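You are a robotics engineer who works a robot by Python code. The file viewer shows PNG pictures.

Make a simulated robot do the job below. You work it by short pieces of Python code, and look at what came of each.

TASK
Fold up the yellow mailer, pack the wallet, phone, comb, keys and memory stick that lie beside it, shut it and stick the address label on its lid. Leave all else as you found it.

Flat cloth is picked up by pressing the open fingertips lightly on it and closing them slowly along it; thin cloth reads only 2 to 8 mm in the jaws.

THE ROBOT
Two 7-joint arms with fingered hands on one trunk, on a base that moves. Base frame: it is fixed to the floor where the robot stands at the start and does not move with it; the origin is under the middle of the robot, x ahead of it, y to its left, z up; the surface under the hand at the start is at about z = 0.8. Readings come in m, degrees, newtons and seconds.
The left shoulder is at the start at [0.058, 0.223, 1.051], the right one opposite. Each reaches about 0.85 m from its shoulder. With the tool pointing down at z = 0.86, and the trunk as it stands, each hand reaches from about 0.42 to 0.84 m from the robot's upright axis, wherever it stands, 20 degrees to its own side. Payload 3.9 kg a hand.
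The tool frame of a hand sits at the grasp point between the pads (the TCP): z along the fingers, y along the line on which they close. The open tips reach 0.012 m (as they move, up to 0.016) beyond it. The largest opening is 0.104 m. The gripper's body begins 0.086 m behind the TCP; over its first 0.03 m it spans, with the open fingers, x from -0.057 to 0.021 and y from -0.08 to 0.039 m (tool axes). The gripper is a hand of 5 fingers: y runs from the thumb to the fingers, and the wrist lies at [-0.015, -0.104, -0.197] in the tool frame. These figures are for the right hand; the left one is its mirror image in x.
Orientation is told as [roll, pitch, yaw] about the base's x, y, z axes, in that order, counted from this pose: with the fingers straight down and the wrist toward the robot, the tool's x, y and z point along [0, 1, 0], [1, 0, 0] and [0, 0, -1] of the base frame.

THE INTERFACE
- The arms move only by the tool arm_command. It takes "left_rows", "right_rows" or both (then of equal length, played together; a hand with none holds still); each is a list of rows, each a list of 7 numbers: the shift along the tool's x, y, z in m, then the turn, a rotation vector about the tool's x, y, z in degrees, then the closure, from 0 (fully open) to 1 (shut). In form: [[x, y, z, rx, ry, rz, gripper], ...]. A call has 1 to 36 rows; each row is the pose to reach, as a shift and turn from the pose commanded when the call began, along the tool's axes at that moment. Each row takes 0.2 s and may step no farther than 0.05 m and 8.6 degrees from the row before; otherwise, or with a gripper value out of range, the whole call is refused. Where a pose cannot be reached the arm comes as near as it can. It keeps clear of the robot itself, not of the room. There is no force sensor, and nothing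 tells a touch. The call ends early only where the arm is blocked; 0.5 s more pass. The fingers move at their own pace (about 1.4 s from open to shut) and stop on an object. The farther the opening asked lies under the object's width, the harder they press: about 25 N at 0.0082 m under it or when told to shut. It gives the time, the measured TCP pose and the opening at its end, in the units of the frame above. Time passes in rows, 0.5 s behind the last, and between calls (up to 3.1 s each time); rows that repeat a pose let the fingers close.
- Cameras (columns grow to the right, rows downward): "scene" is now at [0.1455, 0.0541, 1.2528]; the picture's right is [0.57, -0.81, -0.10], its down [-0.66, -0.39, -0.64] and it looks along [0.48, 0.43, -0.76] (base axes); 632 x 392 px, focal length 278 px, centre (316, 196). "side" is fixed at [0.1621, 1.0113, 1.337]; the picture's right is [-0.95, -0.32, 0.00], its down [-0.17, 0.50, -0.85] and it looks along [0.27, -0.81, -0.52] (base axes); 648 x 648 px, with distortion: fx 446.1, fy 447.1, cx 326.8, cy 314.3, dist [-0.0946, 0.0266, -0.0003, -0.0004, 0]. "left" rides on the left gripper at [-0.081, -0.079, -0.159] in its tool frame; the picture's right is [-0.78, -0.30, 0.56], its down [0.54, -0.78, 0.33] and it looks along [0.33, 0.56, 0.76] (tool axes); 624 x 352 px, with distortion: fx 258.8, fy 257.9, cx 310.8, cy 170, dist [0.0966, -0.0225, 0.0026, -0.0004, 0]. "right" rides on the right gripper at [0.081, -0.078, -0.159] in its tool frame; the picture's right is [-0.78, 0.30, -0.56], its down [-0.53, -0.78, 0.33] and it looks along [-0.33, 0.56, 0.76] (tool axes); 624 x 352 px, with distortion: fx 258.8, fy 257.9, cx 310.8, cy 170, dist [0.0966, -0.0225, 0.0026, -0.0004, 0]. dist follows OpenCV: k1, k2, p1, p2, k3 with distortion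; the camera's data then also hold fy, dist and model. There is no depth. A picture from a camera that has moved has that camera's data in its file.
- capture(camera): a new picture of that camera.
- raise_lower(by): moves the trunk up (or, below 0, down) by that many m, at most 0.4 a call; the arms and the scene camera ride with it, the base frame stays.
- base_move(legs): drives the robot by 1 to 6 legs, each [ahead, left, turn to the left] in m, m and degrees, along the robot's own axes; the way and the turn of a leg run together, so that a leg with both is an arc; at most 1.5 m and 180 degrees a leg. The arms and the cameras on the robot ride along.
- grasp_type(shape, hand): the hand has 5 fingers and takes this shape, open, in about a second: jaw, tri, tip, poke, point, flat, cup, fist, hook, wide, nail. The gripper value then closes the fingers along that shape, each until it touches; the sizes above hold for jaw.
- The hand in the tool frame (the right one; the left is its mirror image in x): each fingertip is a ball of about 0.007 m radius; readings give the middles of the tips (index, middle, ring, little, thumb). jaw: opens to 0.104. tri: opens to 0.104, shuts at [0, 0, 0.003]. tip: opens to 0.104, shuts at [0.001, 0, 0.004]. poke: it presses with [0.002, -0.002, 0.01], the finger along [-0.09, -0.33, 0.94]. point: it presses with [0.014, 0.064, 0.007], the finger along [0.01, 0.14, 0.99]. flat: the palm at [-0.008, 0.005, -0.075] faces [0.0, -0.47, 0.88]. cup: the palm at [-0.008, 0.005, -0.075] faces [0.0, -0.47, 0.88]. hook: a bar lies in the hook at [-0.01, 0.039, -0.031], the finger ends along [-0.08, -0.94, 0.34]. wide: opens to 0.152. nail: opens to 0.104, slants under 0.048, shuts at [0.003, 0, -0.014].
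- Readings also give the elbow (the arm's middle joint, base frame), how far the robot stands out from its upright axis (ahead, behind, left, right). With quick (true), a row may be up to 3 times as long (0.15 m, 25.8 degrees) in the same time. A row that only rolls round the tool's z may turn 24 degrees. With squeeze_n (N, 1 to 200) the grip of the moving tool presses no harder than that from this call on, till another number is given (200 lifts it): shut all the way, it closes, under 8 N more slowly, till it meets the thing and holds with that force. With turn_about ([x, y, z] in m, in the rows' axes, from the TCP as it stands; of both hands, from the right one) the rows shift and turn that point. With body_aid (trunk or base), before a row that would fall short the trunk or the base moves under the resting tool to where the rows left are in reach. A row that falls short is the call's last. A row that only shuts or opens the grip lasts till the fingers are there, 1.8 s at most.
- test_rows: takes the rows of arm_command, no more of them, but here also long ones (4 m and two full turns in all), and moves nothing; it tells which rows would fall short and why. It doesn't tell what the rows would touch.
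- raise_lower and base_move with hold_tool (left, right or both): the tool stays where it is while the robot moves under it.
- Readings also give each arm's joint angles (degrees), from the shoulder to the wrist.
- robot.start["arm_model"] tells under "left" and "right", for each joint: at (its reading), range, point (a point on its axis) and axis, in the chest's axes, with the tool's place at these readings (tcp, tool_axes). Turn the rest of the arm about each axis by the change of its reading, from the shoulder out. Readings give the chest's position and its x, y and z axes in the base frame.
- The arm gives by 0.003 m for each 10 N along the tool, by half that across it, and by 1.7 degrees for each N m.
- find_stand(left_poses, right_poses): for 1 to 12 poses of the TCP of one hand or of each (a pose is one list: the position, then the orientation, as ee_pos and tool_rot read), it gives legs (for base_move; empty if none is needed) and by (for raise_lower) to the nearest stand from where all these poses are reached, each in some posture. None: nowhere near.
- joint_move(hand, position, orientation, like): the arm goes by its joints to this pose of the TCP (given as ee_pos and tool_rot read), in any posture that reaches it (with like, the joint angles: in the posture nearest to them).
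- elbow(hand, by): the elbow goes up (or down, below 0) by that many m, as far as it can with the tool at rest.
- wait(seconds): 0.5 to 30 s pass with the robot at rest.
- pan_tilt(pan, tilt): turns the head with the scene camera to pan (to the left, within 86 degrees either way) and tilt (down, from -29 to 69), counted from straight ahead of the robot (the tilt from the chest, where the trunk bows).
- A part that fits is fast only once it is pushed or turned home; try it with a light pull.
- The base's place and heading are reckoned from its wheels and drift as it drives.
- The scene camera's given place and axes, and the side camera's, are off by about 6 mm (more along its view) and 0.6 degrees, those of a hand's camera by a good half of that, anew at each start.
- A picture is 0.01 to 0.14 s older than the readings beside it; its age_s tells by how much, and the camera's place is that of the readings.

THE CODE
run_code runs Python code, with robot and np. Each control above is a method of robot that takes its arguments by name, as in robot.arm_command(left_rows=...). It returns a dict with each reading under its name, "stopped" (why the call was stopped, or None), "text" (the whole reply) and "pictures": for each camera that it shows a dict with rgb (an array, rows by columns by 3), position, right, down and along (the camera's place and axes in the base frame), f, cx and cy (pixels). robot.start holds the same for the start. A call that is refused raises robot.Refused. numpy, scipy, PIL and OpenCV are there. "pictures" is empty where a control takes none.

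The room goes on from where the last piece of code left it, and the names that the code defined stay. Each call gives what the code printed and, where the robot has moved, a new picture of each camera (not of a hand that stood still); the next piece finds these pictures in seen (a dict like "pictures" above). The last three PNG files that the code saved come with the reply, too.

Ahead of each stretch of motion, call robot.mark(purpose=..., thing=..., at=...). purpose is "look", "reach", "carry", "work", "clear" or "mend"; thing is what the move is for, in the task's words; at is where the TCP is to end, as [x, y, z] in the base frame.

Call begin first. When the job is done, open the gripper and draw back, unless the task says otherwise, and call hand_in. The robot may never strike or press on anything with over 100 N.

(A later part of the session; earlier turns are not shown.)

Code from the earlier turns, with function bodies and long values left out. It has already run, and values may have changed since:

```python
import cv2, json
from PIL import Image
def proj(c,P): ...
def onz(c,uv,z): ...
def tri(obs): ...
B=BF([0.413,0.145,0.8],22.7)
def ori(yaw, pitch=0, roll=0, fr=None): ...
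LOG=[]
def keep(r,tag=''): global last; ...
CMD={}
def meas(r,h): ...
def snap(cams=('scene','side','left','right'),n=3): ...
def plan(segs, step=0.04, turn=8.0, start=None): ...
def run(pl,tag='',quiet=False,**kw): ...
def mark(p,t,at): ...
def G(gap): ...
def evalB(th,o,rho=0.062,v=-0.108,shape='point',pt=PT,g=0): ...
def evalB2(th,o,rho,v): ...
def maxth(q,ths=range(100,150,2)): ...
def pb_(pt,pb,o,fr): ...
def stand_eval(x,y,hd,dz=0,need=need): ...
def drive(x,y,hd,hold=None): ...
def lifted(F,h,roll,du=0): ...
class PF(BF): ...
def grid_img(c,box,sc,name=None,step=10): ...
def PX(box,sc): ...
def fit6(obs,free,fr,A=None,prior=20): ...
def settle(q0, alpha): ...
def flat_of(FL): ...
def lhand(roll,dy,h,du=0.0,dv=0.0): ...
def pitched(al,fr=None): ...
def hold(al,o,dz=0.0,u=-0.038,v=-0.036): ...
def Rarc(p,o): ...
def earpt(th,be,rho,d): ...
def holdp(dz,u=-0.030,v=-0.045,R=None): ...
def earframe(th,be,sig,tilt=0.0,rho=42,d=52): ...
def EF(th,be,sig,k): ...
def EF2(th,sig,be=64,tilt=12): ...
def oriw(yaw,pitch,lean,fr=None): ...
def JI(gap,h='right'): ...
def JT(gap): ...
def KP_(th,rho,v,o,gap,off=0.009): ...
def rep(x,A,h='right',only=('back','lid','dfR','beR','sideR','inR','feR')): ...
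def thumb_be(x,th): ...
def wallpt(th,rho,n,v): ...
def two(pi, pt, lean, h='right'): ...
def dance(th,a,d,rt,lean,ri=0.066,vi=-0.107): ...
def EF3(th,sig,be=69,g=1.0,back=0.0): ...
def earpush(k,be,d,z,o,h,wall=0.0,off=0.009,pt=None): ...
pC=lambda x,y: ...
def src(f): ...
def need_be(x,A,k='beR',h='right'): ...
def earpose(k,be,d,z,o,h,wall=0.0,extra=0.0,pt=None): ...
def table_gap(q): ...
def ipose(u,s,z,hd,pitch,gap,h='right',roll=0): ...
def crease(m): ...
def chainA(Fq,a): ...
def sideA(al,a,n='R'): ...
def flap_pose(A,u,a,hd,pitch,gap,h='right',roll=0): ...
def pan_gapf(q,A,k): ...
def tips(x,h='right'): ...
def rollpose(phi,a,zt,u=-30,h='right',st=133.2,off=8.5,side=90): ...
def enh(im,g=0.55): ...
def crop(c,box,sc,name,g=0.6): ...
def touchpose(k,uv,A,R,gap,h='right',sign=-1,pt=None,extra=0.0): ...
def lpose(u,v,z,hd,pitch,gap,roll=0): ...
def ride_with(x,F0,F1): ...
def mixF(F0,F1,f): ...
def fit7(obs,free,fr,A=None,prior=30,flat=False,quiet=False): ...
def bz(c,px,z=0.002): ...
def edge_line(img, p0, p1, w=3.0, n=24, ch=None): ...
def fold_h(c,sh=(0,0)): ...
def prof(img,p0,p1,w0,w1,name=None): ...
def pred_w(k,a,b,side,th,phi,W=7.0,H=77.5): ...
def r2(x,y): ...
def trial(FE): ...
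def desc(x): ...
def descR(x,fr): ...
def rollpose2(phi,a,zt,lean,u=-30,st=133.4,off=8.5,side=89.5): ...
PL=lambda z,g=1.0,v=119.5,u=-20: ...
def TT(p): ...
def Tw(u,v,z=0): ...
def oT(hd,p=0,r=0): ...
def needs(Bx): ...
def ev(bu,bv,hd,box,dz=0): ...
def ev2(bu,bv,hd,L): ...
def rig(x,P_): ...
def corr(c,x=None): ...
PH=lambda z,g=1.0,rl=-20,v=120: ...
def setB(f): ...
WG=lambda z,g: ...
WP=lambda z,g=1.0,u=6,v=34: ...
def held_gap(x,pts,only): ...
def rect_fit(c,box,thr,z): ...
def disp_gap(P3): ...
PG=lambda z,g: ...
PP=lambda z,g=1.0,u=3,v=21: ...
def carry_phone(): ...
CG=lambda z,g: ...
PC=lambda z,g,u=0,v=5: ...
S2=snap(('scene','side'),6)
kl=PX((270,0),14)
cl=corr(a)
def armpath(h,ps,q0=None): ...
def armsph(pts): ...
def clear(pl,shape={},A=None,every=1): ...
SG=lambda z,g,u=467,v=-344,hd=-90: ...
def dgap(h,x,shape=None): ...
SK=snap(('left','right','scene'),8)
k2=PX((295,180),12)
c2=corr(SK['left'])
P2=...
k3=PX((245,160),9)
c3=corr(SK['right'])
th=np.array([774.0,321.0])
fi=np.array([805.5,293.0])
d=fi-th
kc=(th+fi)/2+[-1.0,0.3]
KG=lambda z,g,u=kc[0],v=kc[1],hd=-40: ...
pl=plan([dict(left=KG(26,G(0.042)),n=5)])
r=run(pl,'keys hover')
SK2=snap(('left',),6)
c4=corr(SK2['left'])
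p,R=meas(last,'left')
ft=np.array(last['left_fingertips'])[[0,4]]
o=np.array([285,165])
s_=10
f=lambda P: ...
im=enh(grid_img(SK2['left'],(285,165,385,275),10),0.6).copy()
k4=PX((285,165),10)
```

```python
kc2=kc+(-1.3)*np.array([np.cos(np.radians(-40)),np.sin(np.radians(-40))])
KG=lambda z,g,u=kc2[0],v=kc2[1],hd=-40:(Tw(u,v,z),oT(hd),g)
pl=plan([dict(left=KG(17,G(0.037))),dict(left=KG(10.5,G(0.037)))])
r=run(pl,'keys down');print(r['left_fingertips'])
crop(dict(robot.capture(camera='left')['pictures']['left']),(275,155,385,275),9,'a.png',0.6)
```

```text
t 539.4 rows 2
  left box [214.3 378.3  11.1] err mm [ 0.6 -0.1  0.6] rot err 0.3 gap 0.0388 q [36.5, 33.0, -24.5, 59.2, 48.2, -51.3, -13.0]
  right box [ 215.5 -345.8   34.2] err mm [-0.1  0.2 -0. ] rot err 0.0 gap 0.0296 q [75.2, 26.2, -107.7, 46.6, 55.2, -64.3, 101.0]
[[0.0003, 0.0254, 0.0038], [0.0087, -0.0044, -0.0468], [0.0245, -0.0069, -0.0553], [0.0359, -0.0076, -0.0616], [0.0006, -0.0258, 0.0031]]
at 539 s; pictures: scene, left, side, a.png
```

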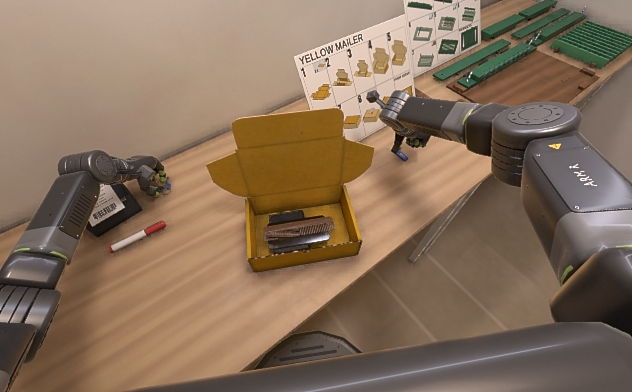

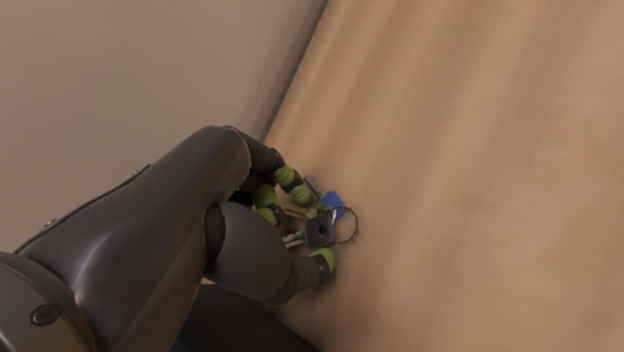

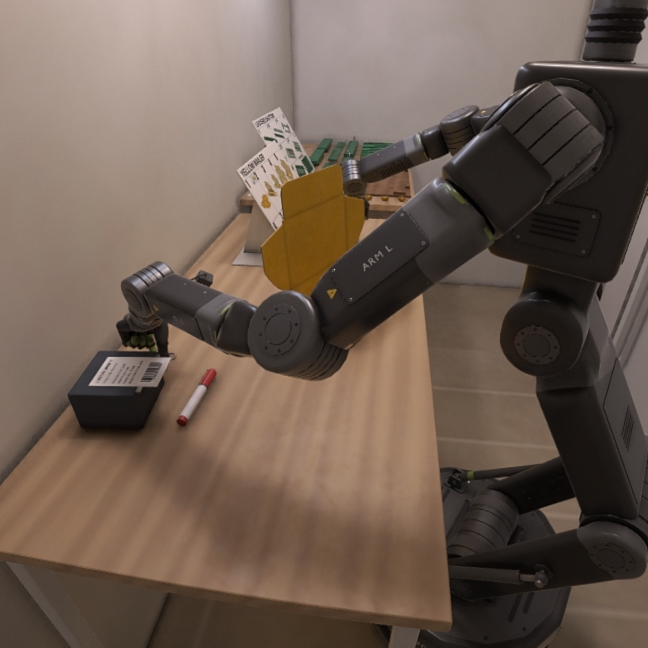

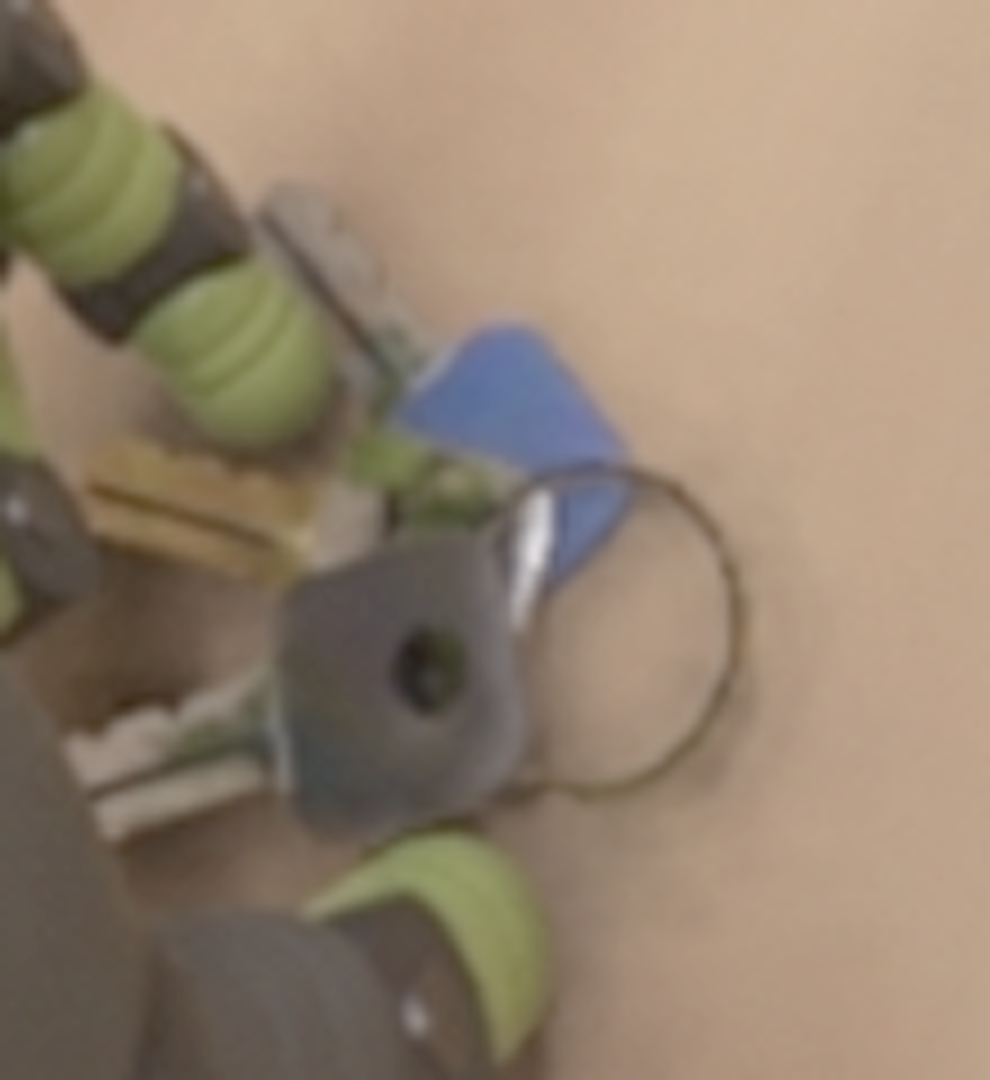

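```python
r=run(dict(left=[KG(10.5,1.0)]),'keys shut',squeeze_n=10);print(r['left_fingertips'])
PK=lambda z,g,u=-8,v=15:(B.w(np.array([u,v,z])/1000),ori(0),g)
if r['left_finger_gap']>0.012:
    mark('carry','keys',PK(48,1)[0])
    r=run(plan([dict(left=KG(42,1.0),step=0.008)]),'keys lift');print(r['left_fingertips'])
crop(dict(robot.capture(camera='left')['pictures']['left']),(255,145,395,285),7,'a.png',0.6)
```

```text
t 540.1 rows 1
  left box [213.3 376.6  11.9] err mm [-0.4 -1.8  1.4] rot err 0.4 gap 0.0304 q [36.6, 32.9, -24.5, 59.2, 48.2, -51.4, -12.9]
  right box [ 215.4 -345.9   34.1] err mm [-0.2  0.1 -0.1] rot err 0.1 gap 0.0296 q [75.2, 26.1, -107.7, 46.4, 55.2, -64.3, 100.9]
[[0.0002, 0.0225, 0.0043], [0.0087, -0.0044, -0.0468], [0.0245, -0.0069, -0.0553], [0.0359, -0.0076, -0.0616], [0.0, -0.0234, 0.0017]]
t 541.4 rows 4
  left box [214.1 379.2  42.5] err mm [0.3 0.8 0.5] rot err 0.3 gap 0.0058 q [37.1, 34.9, -24.0, 64.0, 47.9, -55.6, -10.2]
  right box [ 215.6 -345.7   34.2] err mm [ 0.   0.2 -0. ] rot err 0.0 gap 0.0296 q [75.3, 26.2, -107.7, 46.6, 55.2, -64.3, 101.0]
[[-0.001, 0.0113, 0.0044], [0.0083, -0.0045, -0.047], [0.0245, -0.0069, -0.0553], [0.0362, -0.0073, -0.0615], [0.0005, -0.0104, 0.0031]]
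at 541 s; pictures: scene, left, side, a.png
```

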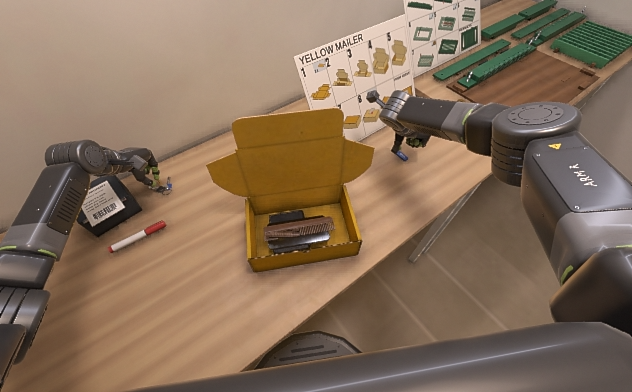

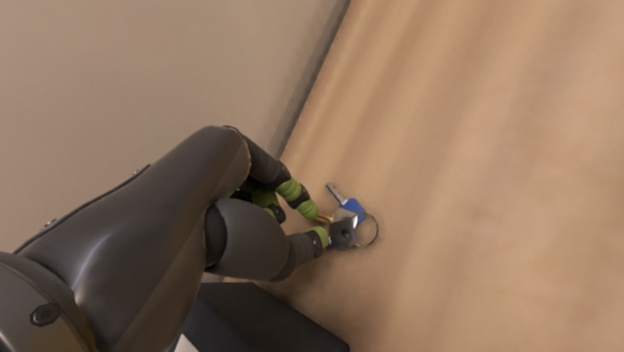

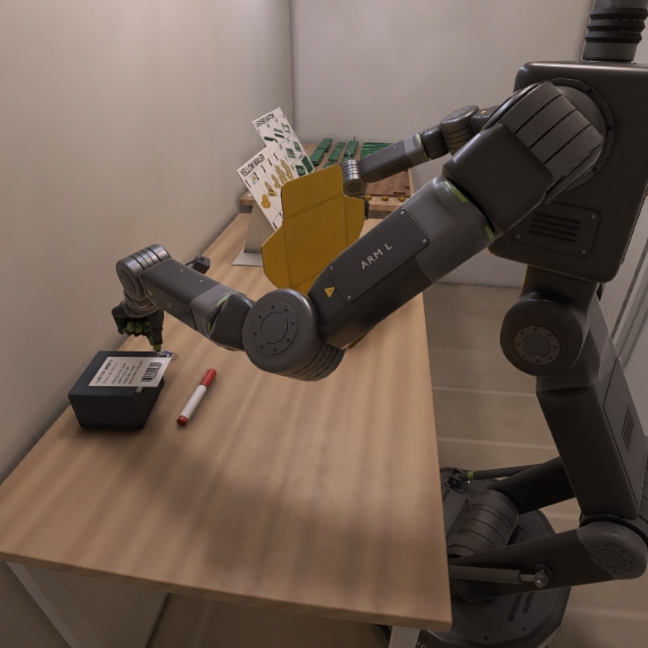

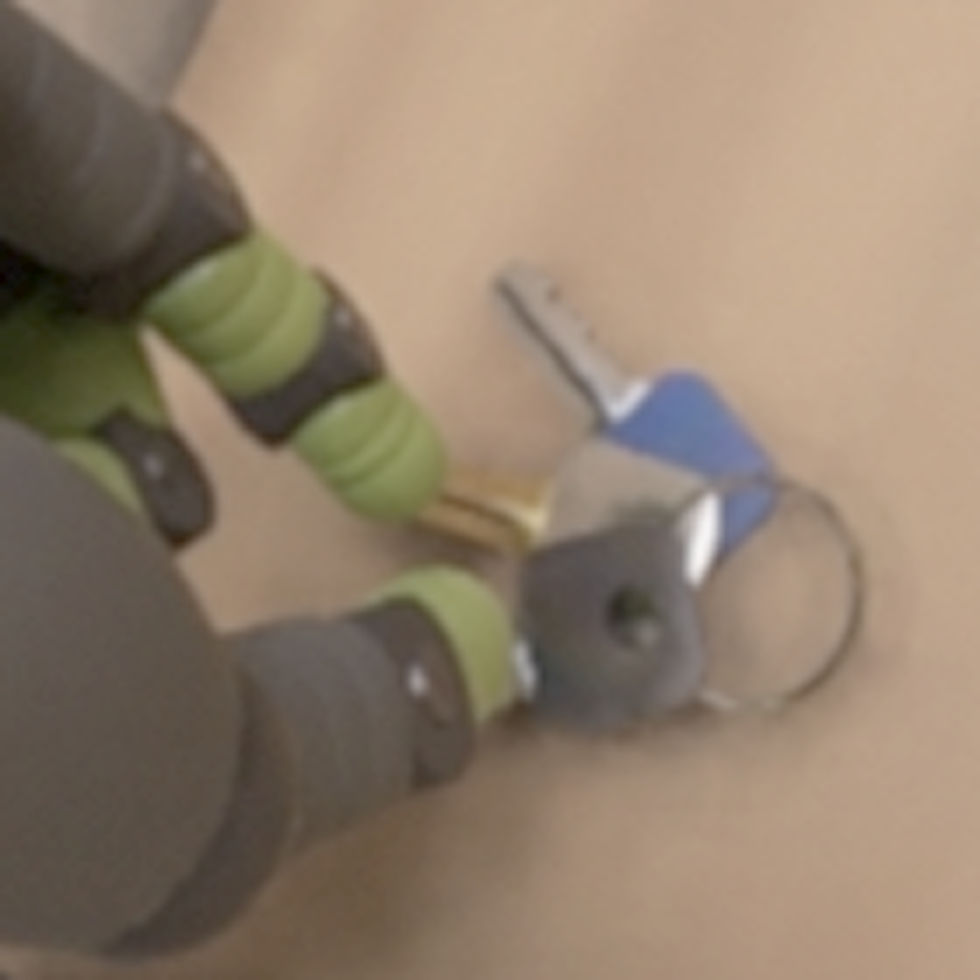

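```python
SK3=snap(('left','right'),8);c5=corr(SK3['left'])
crop(SK3['left'],(310,175,390,255),12,'a.png',0.6)
crop(SK3['right'],(310,150,360,200),18,'b.png',0.7)
k5=PX((255,145),7)
for k,q,z in [('hole',(632,612),6),('dark T',(527,560),6),('dark B',(700,690),5),('blue c',(690,372),1.5),('blue tip',(510,268),1.5),('ring f',(860,590),3.6)]: print(k,TT(onz(c5,k5(*q),0.8005+z/1000)))
for k,q,z in [('hole',(483,697),6),('dark T',(325,620),6),('dark B',(585,800),5),('blue c',(565,332),1.5),('blue tip',(305,180),1.5),('ring f',(820,650),3.6)]: print('before',k,TT(onz(c4,k4(*q),0.8005+z/1000)))
```

```text
hole [[780.4 305.5   6. ]]
dark T [[795.9 305.5   6. ]]
dark B [[769.7 309.8   5. ]]
blue c [[787.9 276.8   1.5]]
blue tip [[818.6 272.4   1.5]]
ring f [[757.7 292.6   3.6]]
before hole [[781.6 306.5   6. ]]
before dark T [[797.4 306.9   6. ]]
before dark B [[771.1 309.7   5. ]]
before blue c [[790.1 278.2   1.5]]
before blue tip [[820.7 274.2   1.5]]
before ring f [[759.4 292.8   3.6]]
at 541 s; pictures: a.png, b.png
```

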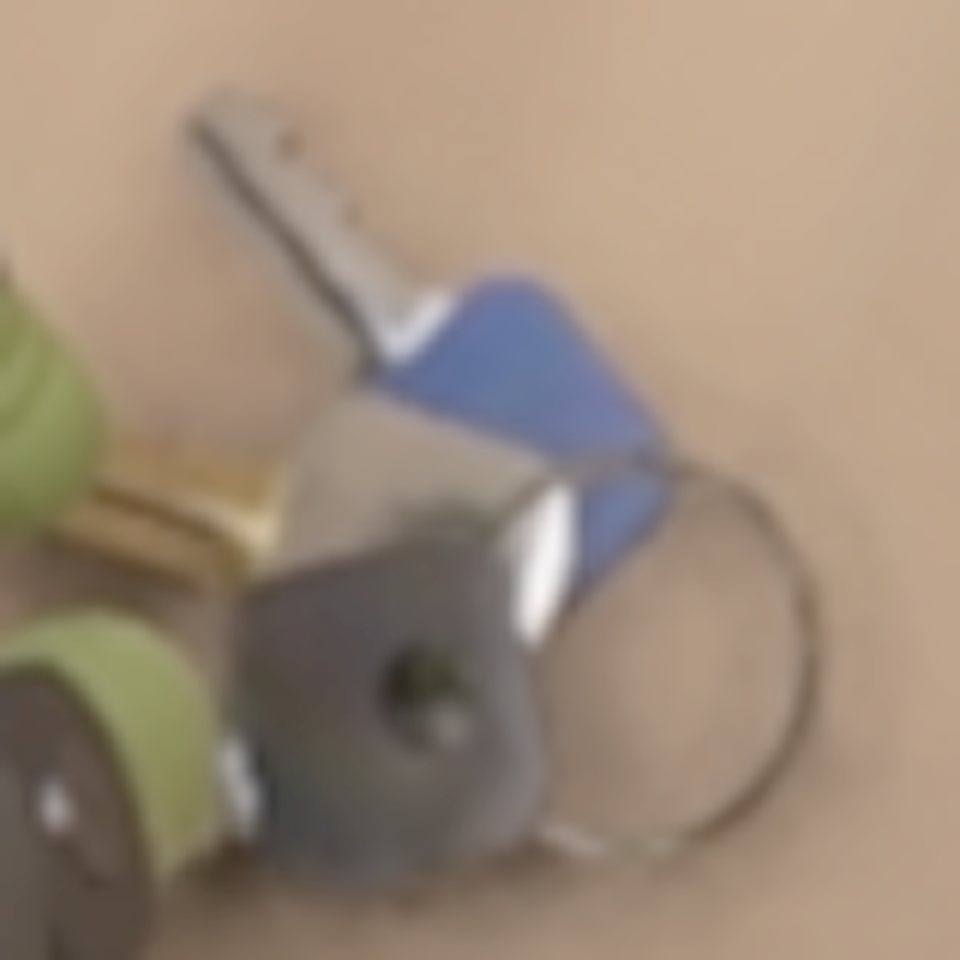

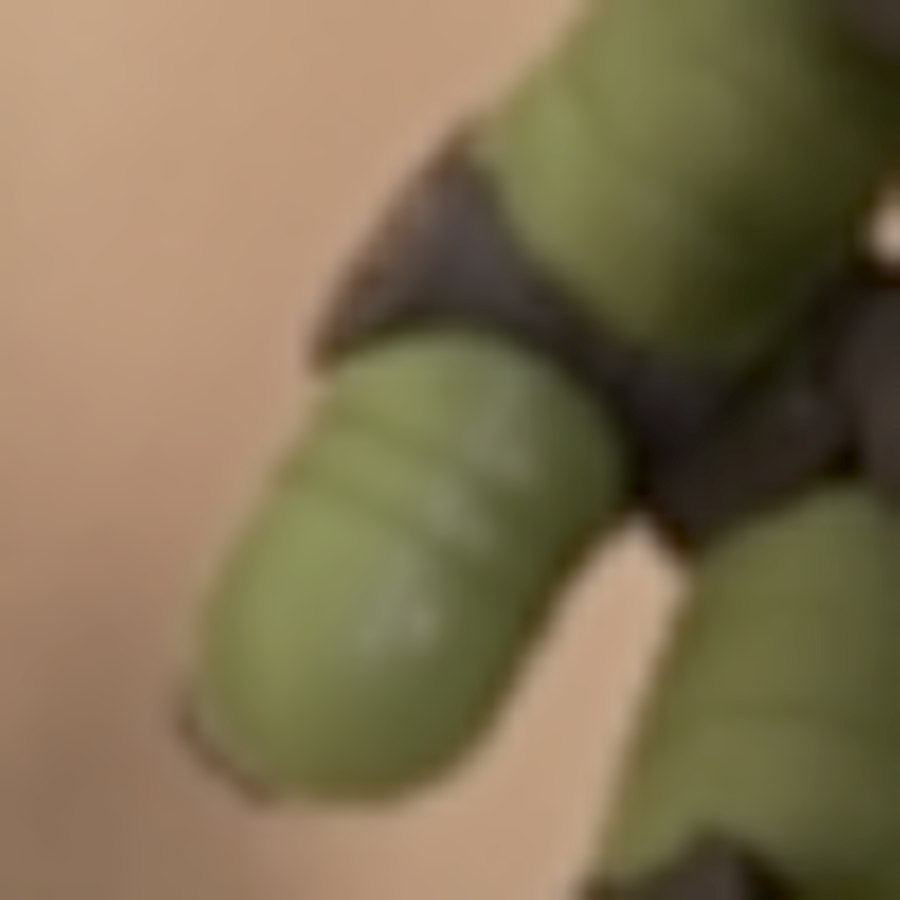

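```python
r=robot.capture(camera='left');print(r['text'][:1500])
for tag,r in LOG[-60:]:
    if 'left_finger_gap' in r: print(tag,r['t'],r['left_shape'],r['left_finger_gap'],np.round(np.array(r['left_fingertips'])[[0,4]]*1000,1).tolist(),round((r['left_ee_pos'][2]-0.8005)*1000,1))
```

```text
taken
 349.5 jaw 0.0001 [[-6.9, 4.1, 4.4], [0.9, 0.3, 0.7]] 136.4
 361.7 jaw 0.0001 [[-6.9, 4.1, 4.4], [0.9, 0.3, 0.7]] 137.8
 374.1 jaw 0.0001 [[-6.9, 4.1, 4.4], [0.9, 0.3, 0.7]] 138.0
 388.8 jaw 0.0001 [[-6.9, 4.1, 4.4], [0.9, 0.3, 0.7]] 136.8
 404.2 jaw 0.0001 [[-6.3, 3.5, 4.3], [2.4, 2.3, 0.2]] 29.9
 408.1 jaw 0.0001 [[-4.6, 3.0, 3.9], [3.1, 1.1, -0.1]] 28.9
 411.8 jaw 0.0001 [[-6.1, 1.6, 4.5], [2.7, 1.7, 0.1]] 26.3
 415.4 jaw 0.0001 [[-6.1, 1.6, 4.5], [3.5, 1.8, 0.2]] 24.1
 418.2 jaw 0.0201 [[-6.2, 16.9, 3.6], [0.3, -17.9, 3.0]] 46.2
 420.3 jaw 0.0974 [[-6.4, 56.6, 2.6], [0.2, -59.7, 1.9]] -72.2
 423.1 jaw 0.0665 [[-6.0, 40.4, 4.2], [0.1, -39.9, 2.9]] 97.5
 425.6 jaw 0.039 [[-6.7, 25.4, 3.9], [-1.2, -25.0, 2.0]] 53.8
 428.9 jaw 0.027 [[-7.1, 19.6, 4.0], [-1.6, -20.3, 2.4]] 21.4
 430.8 jaw 0.019 [[-5.3, 14.6, 2.8], [0.8, -12.9, 2.3]] 27.4
 432.1 jaw 0.0137 [[-5.9, 12.7, 3.2], [-1.0, -12.9, 1.9]] 24.3
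 433.8 jaw 0.0108 [[-4.6, 10.5, 2.8], [-0.6, -8.4, 0.9]] 25.8
 436.1 jaw 0.011 [[-6.7, 9.3, 2.8], [-2.5, -12.4, 2.5]] 19.6
 439.4 jaw 0.0087 [[-7.7, 9.0, 3.0], [-2.4, -8.3, 2.6]] 30.0
 441.8 jaw 0.0082 [[-7.7, 9.0, 3.0], [-2.4, -8.3, 2.6]] 29.1
 443.1 jaw 0.0106 [[-5.1, 9.1, 3.0], [-1.6, -12.3, 2.1]] 18.5
 446.6 jaw 0.0959 [[-5.7, 56.0, 3.5], [-0.6, -57.1, 2.0]] 113.0
 449.7 jaw 0.1007 [[-6.4, 57.1, 2.2], [-0.2, -59.1, 2.3]] 50.7
 451.6 jaw 0.1008 [[-6.4, 57.1, 2.2], [-0.2, -59.1, 2.3]] 11.7
 452.5 jaw 0.0905 [[-5.6, 55.9, 3.8], [-0.2, -59.1, 2.3]] 11.7
 453.6 jaw 0.0894 [[-5.3, 49.4, 5.4], [-1.1, -51.0, 4.8]] 15.2
 457.9 jaw 0.0906 [[-5.8, 48.5, 6.5], [-1.1, -51.8, 4.0]] 16.6
 463.8 jaw 0.0984 [[-5.9, 57.0, 2.7], [-0.8, -59.8, 2.6]] 16.8
 468.7 jaw 0.0891 [[-6.7, 49.5, 3.5], [0.6, -50.1, 4.2]] 44.0
 470.0 jaw 0.0809 [[-5.5, 45.4, 5.2], [-0.4, -40.2, 4.8]] 12.6
 471.3 jaw 0.0722 [[-5.7, 43.6, 4.6], [-0.5, -39.6, 3.5]] 12.5
 472.4 jaw 0.0714 [[-5.7, 43.6, 4.6], [1.1, -38.9, 3.8]] 25.6
 477.0 jaw 0.0711 [[-6.7, 42.6, 4.0], [-0.3, -38.9, 3.9]] 114.1
 480.7 jaw 0.0 [[-6.4, 4.2, 3.0], [0.0, -1.2, 1.4]] 40.0
 483.2 jaw 0.0777 [[-5.6, 46.2, 4.1], [-0.3, -45.9, 3.0]] 47.3
 484.1 tri 0.0978 [[-8.4, 59.7, 3.4], [-0.3, -59.2, 2.3]] 47.3
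 492.6 tri 0.0832 [[-8.8, 48.9, 4.0], [0.4, -48.7, 3.3]] 11.3
 494.3 tri 0.0669 [[-8.8, 40.3, 5.0], [-0.1, -40.5, 2.9]] 12.8
 496.6 tri 0.0788 [[-9.3, 47.3, 4.5], [1.4, -47.3, 3.1]] 10.9
 498.3 tri 0.0676 [[-8.7, 41.1, 4.8], [0.1, -42.1, 2.7]] 12.3
 499.2 tri 0.0674 [[-9.2, 40.0, 4.0], [0.0, -42.5, 2.6]] 24.1
 501.8 tri 0.025 [[-8.8, 20.6, 4.2], [-0.2, -18.0, 2.5]] 41.6
 505.5 tri 0.0981 [[-9.4, 56.4, 4.8], [0.6, -59.6, 2.9]] 42.6
 506.7 nail 0.0949 [[-1.1, 54.3, 4.4], [0.0, -60.2, 1.4]] 42.5
 514.9 nail 0.0416 [[-1.4, 26.3, -13.5], [-0.9, -27.6, -15.0]] 9.6
 516.1 nail 0.0516 [[0.4, 34.0, -11.4], [-0.7, -33.6, -11.7]] 3.1
comb down 516.9 nail 0.0481 [[-0.8, 31.1, -13.9], [-0.3, -32.5, -14.3]] -6.4
comb shut 517.8 nail 0.039 [[-1.4, 25.0, -14.5], [-2.2, -25.7, -14.6]] -7.8
comb lift 519.1 nail 0.0339 [[-2.2, 23.5, -13.1], [-2.2, -25.7, -14.6]] 21.6
comb carry 524.2 nail 0.0337 [[-2.2, 23.5, -13.1], [-2.2, -25.7, -14.6]] 27.7
comb release 525.8 nail 0.0503 [[-0.9, 32.4, -11.9], [-1.6, -33.0, -12.6]] 26.3
comb clear 526.9 nail 0.052 [[0.2, 33.2, -11.2], [-0.1, -33.9, -12.3]] 114.8
 527.8 tri 0.0966 [[-8.1, 57.0, 2.7], [-1.3, -57.9, 2.5]] 114.4
 529.0 tri 0.0969 [[-8.0, 56.7, 3.9], [-0.8, -58.7, 0.5]] 114.4
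to keys+stick 534.9 tri 0.0452 [[-9.1, 28.7, 4.4], [-0.6, -30.7, 3.1]] 50.4
keys line up 535.7 tri 0.0452 [[-9.1, 28.7, 4.4], [-0.6, -30.7, 3.1]] 40.2
 536.6 tip 0.0902 [[-1.1, 57.1, 2.0], [0.6, -58.3, 2.5]] 39.9
keys hover 538.6 tip 0.0435 [[-0.2, 28.2, 4.0], [0.3, -29.7, 3.4]] 24.9
keys down 539.4 tip 0.0388 [[0.3, 25.4, 3.8], [0.6, -25.8, 3.1]] 11.1
keys shut 540.1 tip 0.0304 [[0.2, 22.5, 4.3], [0.0, -23.4, 1.7]] 11.9
keys lift 541.4 tip 0.0058 [[-1.0, 11.3, 4.4], [0.5, -10.4, 3.1]] 42.5
at 541 s; pictures: none, as the robot has not moved
```

```python
def Tz(c,k,q,z): return TT(onz(c,k(*q),0.8005+z/1000))[0][:2]
e=[('dkR0',(372,680),6),('dkR1',(130,805),6),('dkL0',(420,785),6),('dkL1',(165,922),6),('goL0',(380,572),3.5),('goL1',(120,545),3.5)]
E={k:Tz(c2,k2,q,z) for k,q,z in e};print(E)
e=[('dkR0',(300,705),6),('dkR1',(60,775),6),('dkL0',(315,828),6),('dkL1',(75,898),6),('goL0',(320,605),3.5),('goL1',(105,540),3.5),('tip',(38,845),6)]
E2={k:Tz(c4,k4,q,z) for k,q,z in e};print(E2)
ax=((E2['dkR1']-E2['dkR0'])+(E2['dkL1']-E2['dkL0']));ax/=np.linalg.norm(ax);nr=np.array([ax[1],-ax[0]]);c0=(E2['dkR0']+E2['dkL0'])/2
print('axis hd',np.degrees(np.arctan2(ax[1],ax[0])),'w',(E2['dkR0']-E2['dkL0'])@nr,(E2['dkR1']-E2['dkL1'])@nr,'len',(E2['tip']-c0)@ax)
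g=E2['goL1']-E2['goL0'];g/=np.linalg.norm(g);gn=np.array([-g[1],g[0]])
for s in (12,14,16,18,20):
    print(s,(c0+ax*s).round(1),[round(float((c0+ax*s+nr*y-E2['goL0'])@gn),1) for y in (11.5,13,14.5)])
```

```text
{'dkR0': array([797.3, 314.8]), 'dkR1': array([815.2, 328.6]), 'dkL0': array([791.3, 320.7]), 'dkL1': array([809.4, 335.5]), 'goL0': array([800.5, 307.1]), 'goL1': array([824.5, 310.5])}
{'dkR0': array([796.5, 313.7]), 'dkR1': array([815.6, 328.1]), 'dkL0': array([790.8, 321.2]), 'dkL1': array([809.2, 335.7]), 'goL0': array([800.1, 306.3]), 'goL1': array([823.3, 309.8]), 'tip': array([814.8, 333.8])}
axis hd 37.62024307170522 w 9.419977959630998 9.92648289588805 len 26.732815159485494
12 [803.2 324.8] [7.8, 6.4, 5.1]
14 [804.7 326. ] [8.7, 7.4, 6.1]
16 [806.3 327.2] [9.7, 8.4, 7.1]
18 [807.9 328.4] [10.7, 9.4, 8.0]
20 [809.5 329.7] [11.6, 10.3, 9.0]
at 541 s; pictures: none, as the robot has not moved
```

```python
kb=c0+ax*17+np.array([-1.2,-0.6])
KG=lambda z,g,u=kb[0],v=kb[1],hd=-52:(Tw(u,v,z),oT(hd),g)
print(dgap('left',KG(11,G(0.016)),'nail'))
mark('mend','keys',KG(11,0)[0])
r=run(plan([dict(left=KG(22,G(0.017)),n=4)]),'keys hover2',squeeze_n=12);print(r['left_fingertips'])
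def landing(c,o,sz,s_,gap,off=(-1.2,-2.7),z=0.8065):
    p,R=meas(last,'left');cc_=corr(c);f=lambda P:(proj(cc_,P)+off-o+0.5)*s_-0.5
    im=enh(grid_img(c,(o[0],o[1],o[0]+sz,o[1]+sz),s_),0.6).copy();ft=np.array(last['left_fingertips'])[[0,4]]
    for t_,rr in zip(ft,(0.007,0.008)):
        c_=p+R@t_;q=f(c_)[0];cv2.circle(im,tuple(int(v) for v in q),5,(255,0,0),-1);c_[2]=z
        cir=np.array([c_+rr*np.array([np.cos(t),np.sin(t),0]) for t in np.linspace(0,6.3,30)]);cv2.polylines(im,[f(cir).astype(np.int32)],False,(255,0,0),2)
    Image.fromarray(im).save('a.png')
SK4=snap(('left',),6);landing(SK4['left'],np.array([285,170]),100,10,0.017)
```

```text
(10, np.str_('thumb'), array([786., 353.,  62.]))
t 542.8 rows 4
  left box [223.2 404.5  21.4] err mm [ 1.7  0.9 -0.6] rot err 0.1 gap 0.0146 q [42.8, 33.2, -23.3, 47.4, 61.9, -54.4, -38.3]
  right box [ 215.6 -345.6   34.2] err mm [-0.   0.3 -0. ] rot err 0.0 gap 0.0296 q [75.3, 26.2, -107.7, 46.6, 55.2, -64.3, 101.0]
[[-0.0001, 0.0153, 0.0039], [0.0083, -0.0045, -0.047], [0.0245, -0.0069, -0.0553], [0.0362, -0.0073, -0.0615], [-0.0002, -0.0156, 0.0022]]
at 543 s; pictures: scene, left, side, a.png
```

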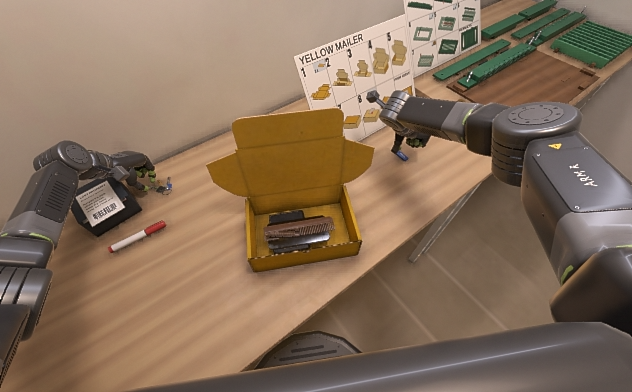

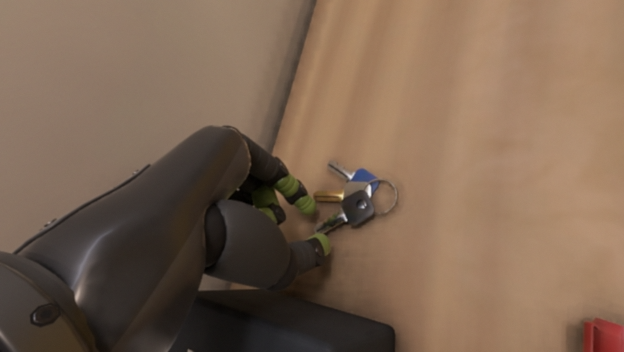

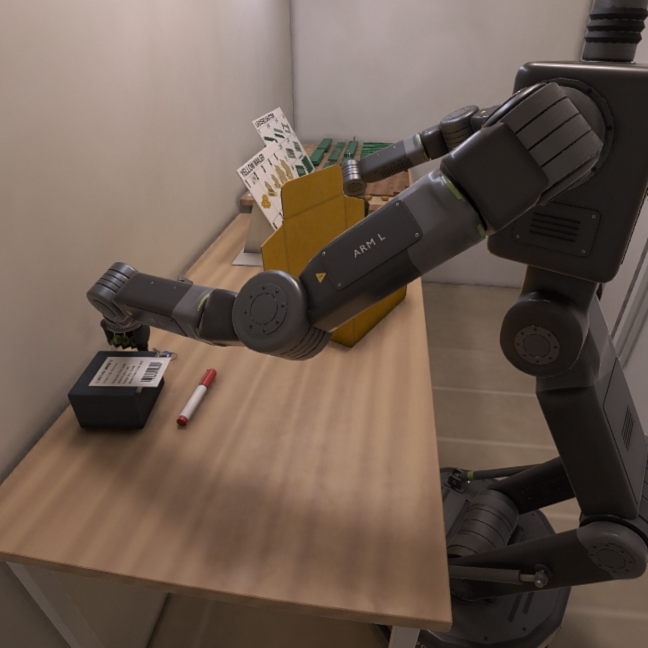

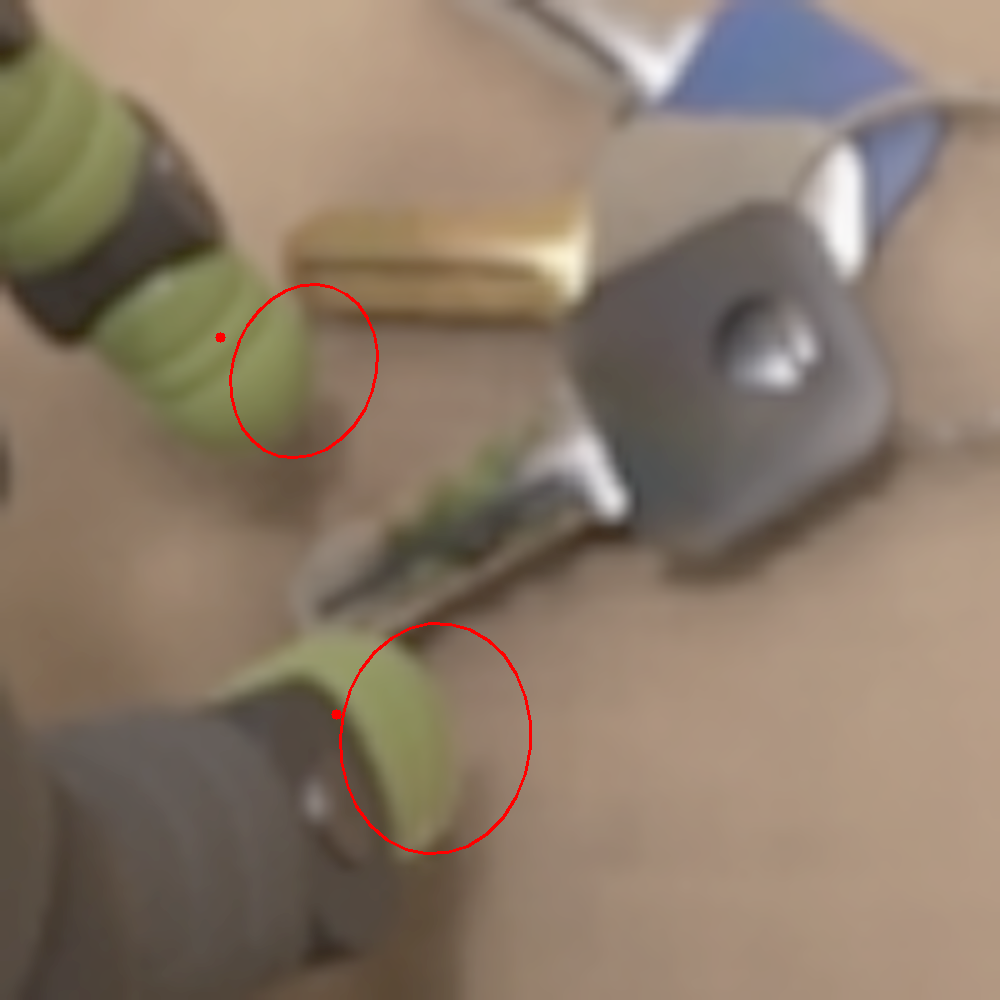

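```python
kb2=kb-ax*1.8-nr*0.4
KG=lambda z,g,u=kb2[0],v=kb2[1],hd=-52:(Tw(u,v,z),oT(hd),g)
g0=CMD['left'][2]
r=run(dict(left=[KG(15,g0),KG(10.5,g0),KG(10.5,g0),KG(10.5,1.0),KG(10.5,1.0),KG(10.5,1.0)]),'keys shut2');print(r['left_fingertips'])
crop(dict(robot.capture(camera='left')['pictures']['left']),(275,150,395,270),8,'a.png',0.6)
```

```text
t 544.5 rows 6
  left box [223.  401.3  12.2] err mm [ 2.7 -0.8  1.7] rot err 0.4 gap 0.0001 q [42.8, 32.3, -23.2, 45.6, 62.1, -53.1, -39.7]
  right box [ 215.5 -346.    34.1] err mm [-0.1 -0.  -0.1] rot err 0.1 gap 0.0296 q [75.2, 26.1, -107.7, 46.5, 55.2, -64.3, 101.0]
[[-0.0021, 0.0043, 0.005], [0.008, -0.0045, -0.0488], [0.0247, -0.0073, -0.0573], [0.0358, -0.0076, -0.0632], [-0.0001, -0.0068, 0.003]]
at 544 s; pictures: scene, left, side, a.png
```

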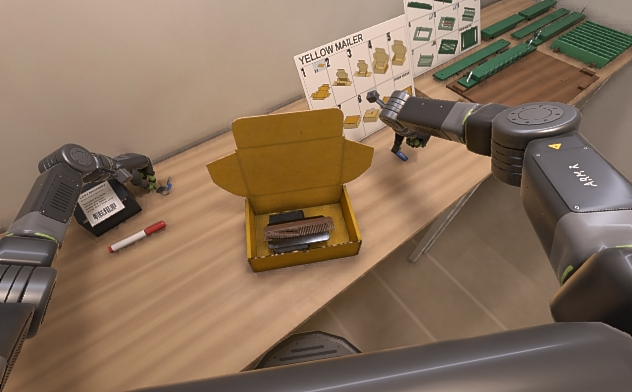

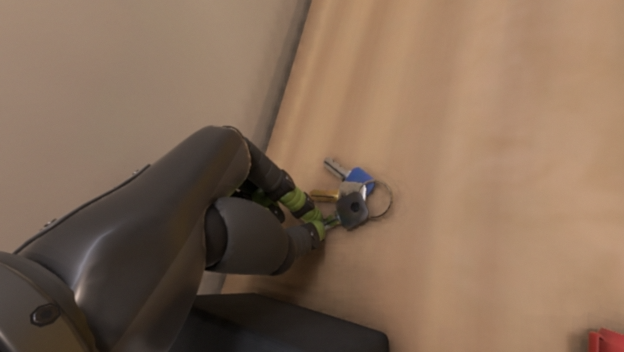

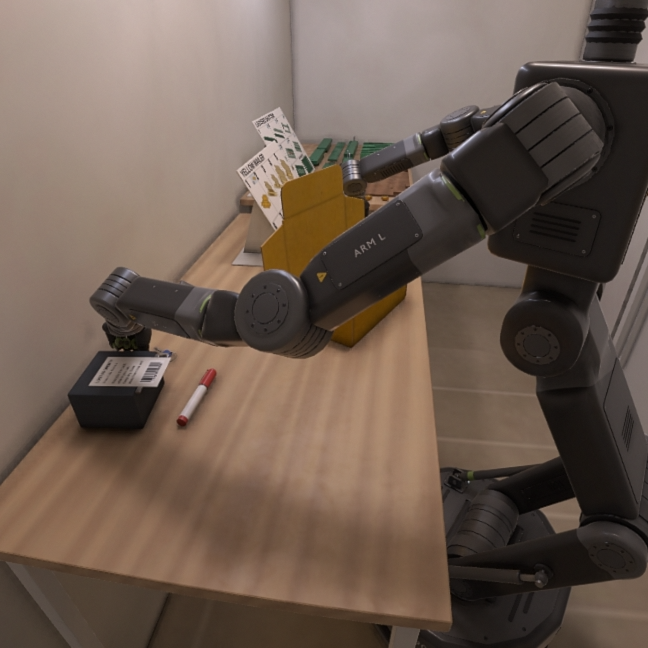

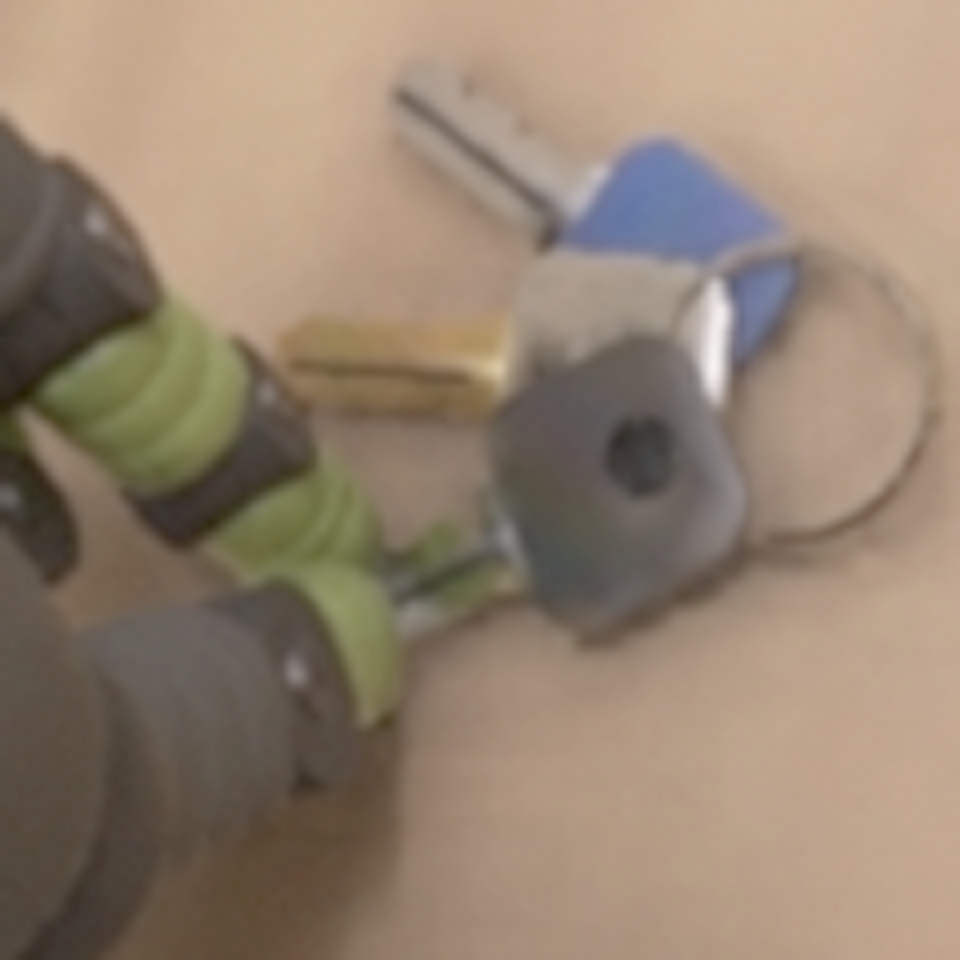

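```python
SK5=snap(('left','side','scene'),8)
crop(SK5['left'],(295,150,405,245),10,'a.png',0.6);crop(SK4['left'],(300,150,410,245),10,'b.png',0.6)
i1=grid_img(SK5['side'],(145,338,190,372),16);i2=grid_img(SK['scene'],(135,165,185,205),14);i3=grid_img(SK5['scene'],(135,165,185,205),14)
i0=grid_img(S2['side'],(145,338,190,372),16)
Image.fromarray(enh(np.vstack([np.hstack([i0,i1])[:,:1400],np.hstack([i2,i3])]),0.7)).save('c.png')
```

```text
at 544 s; pictures: a.png, b.png, c.png
```

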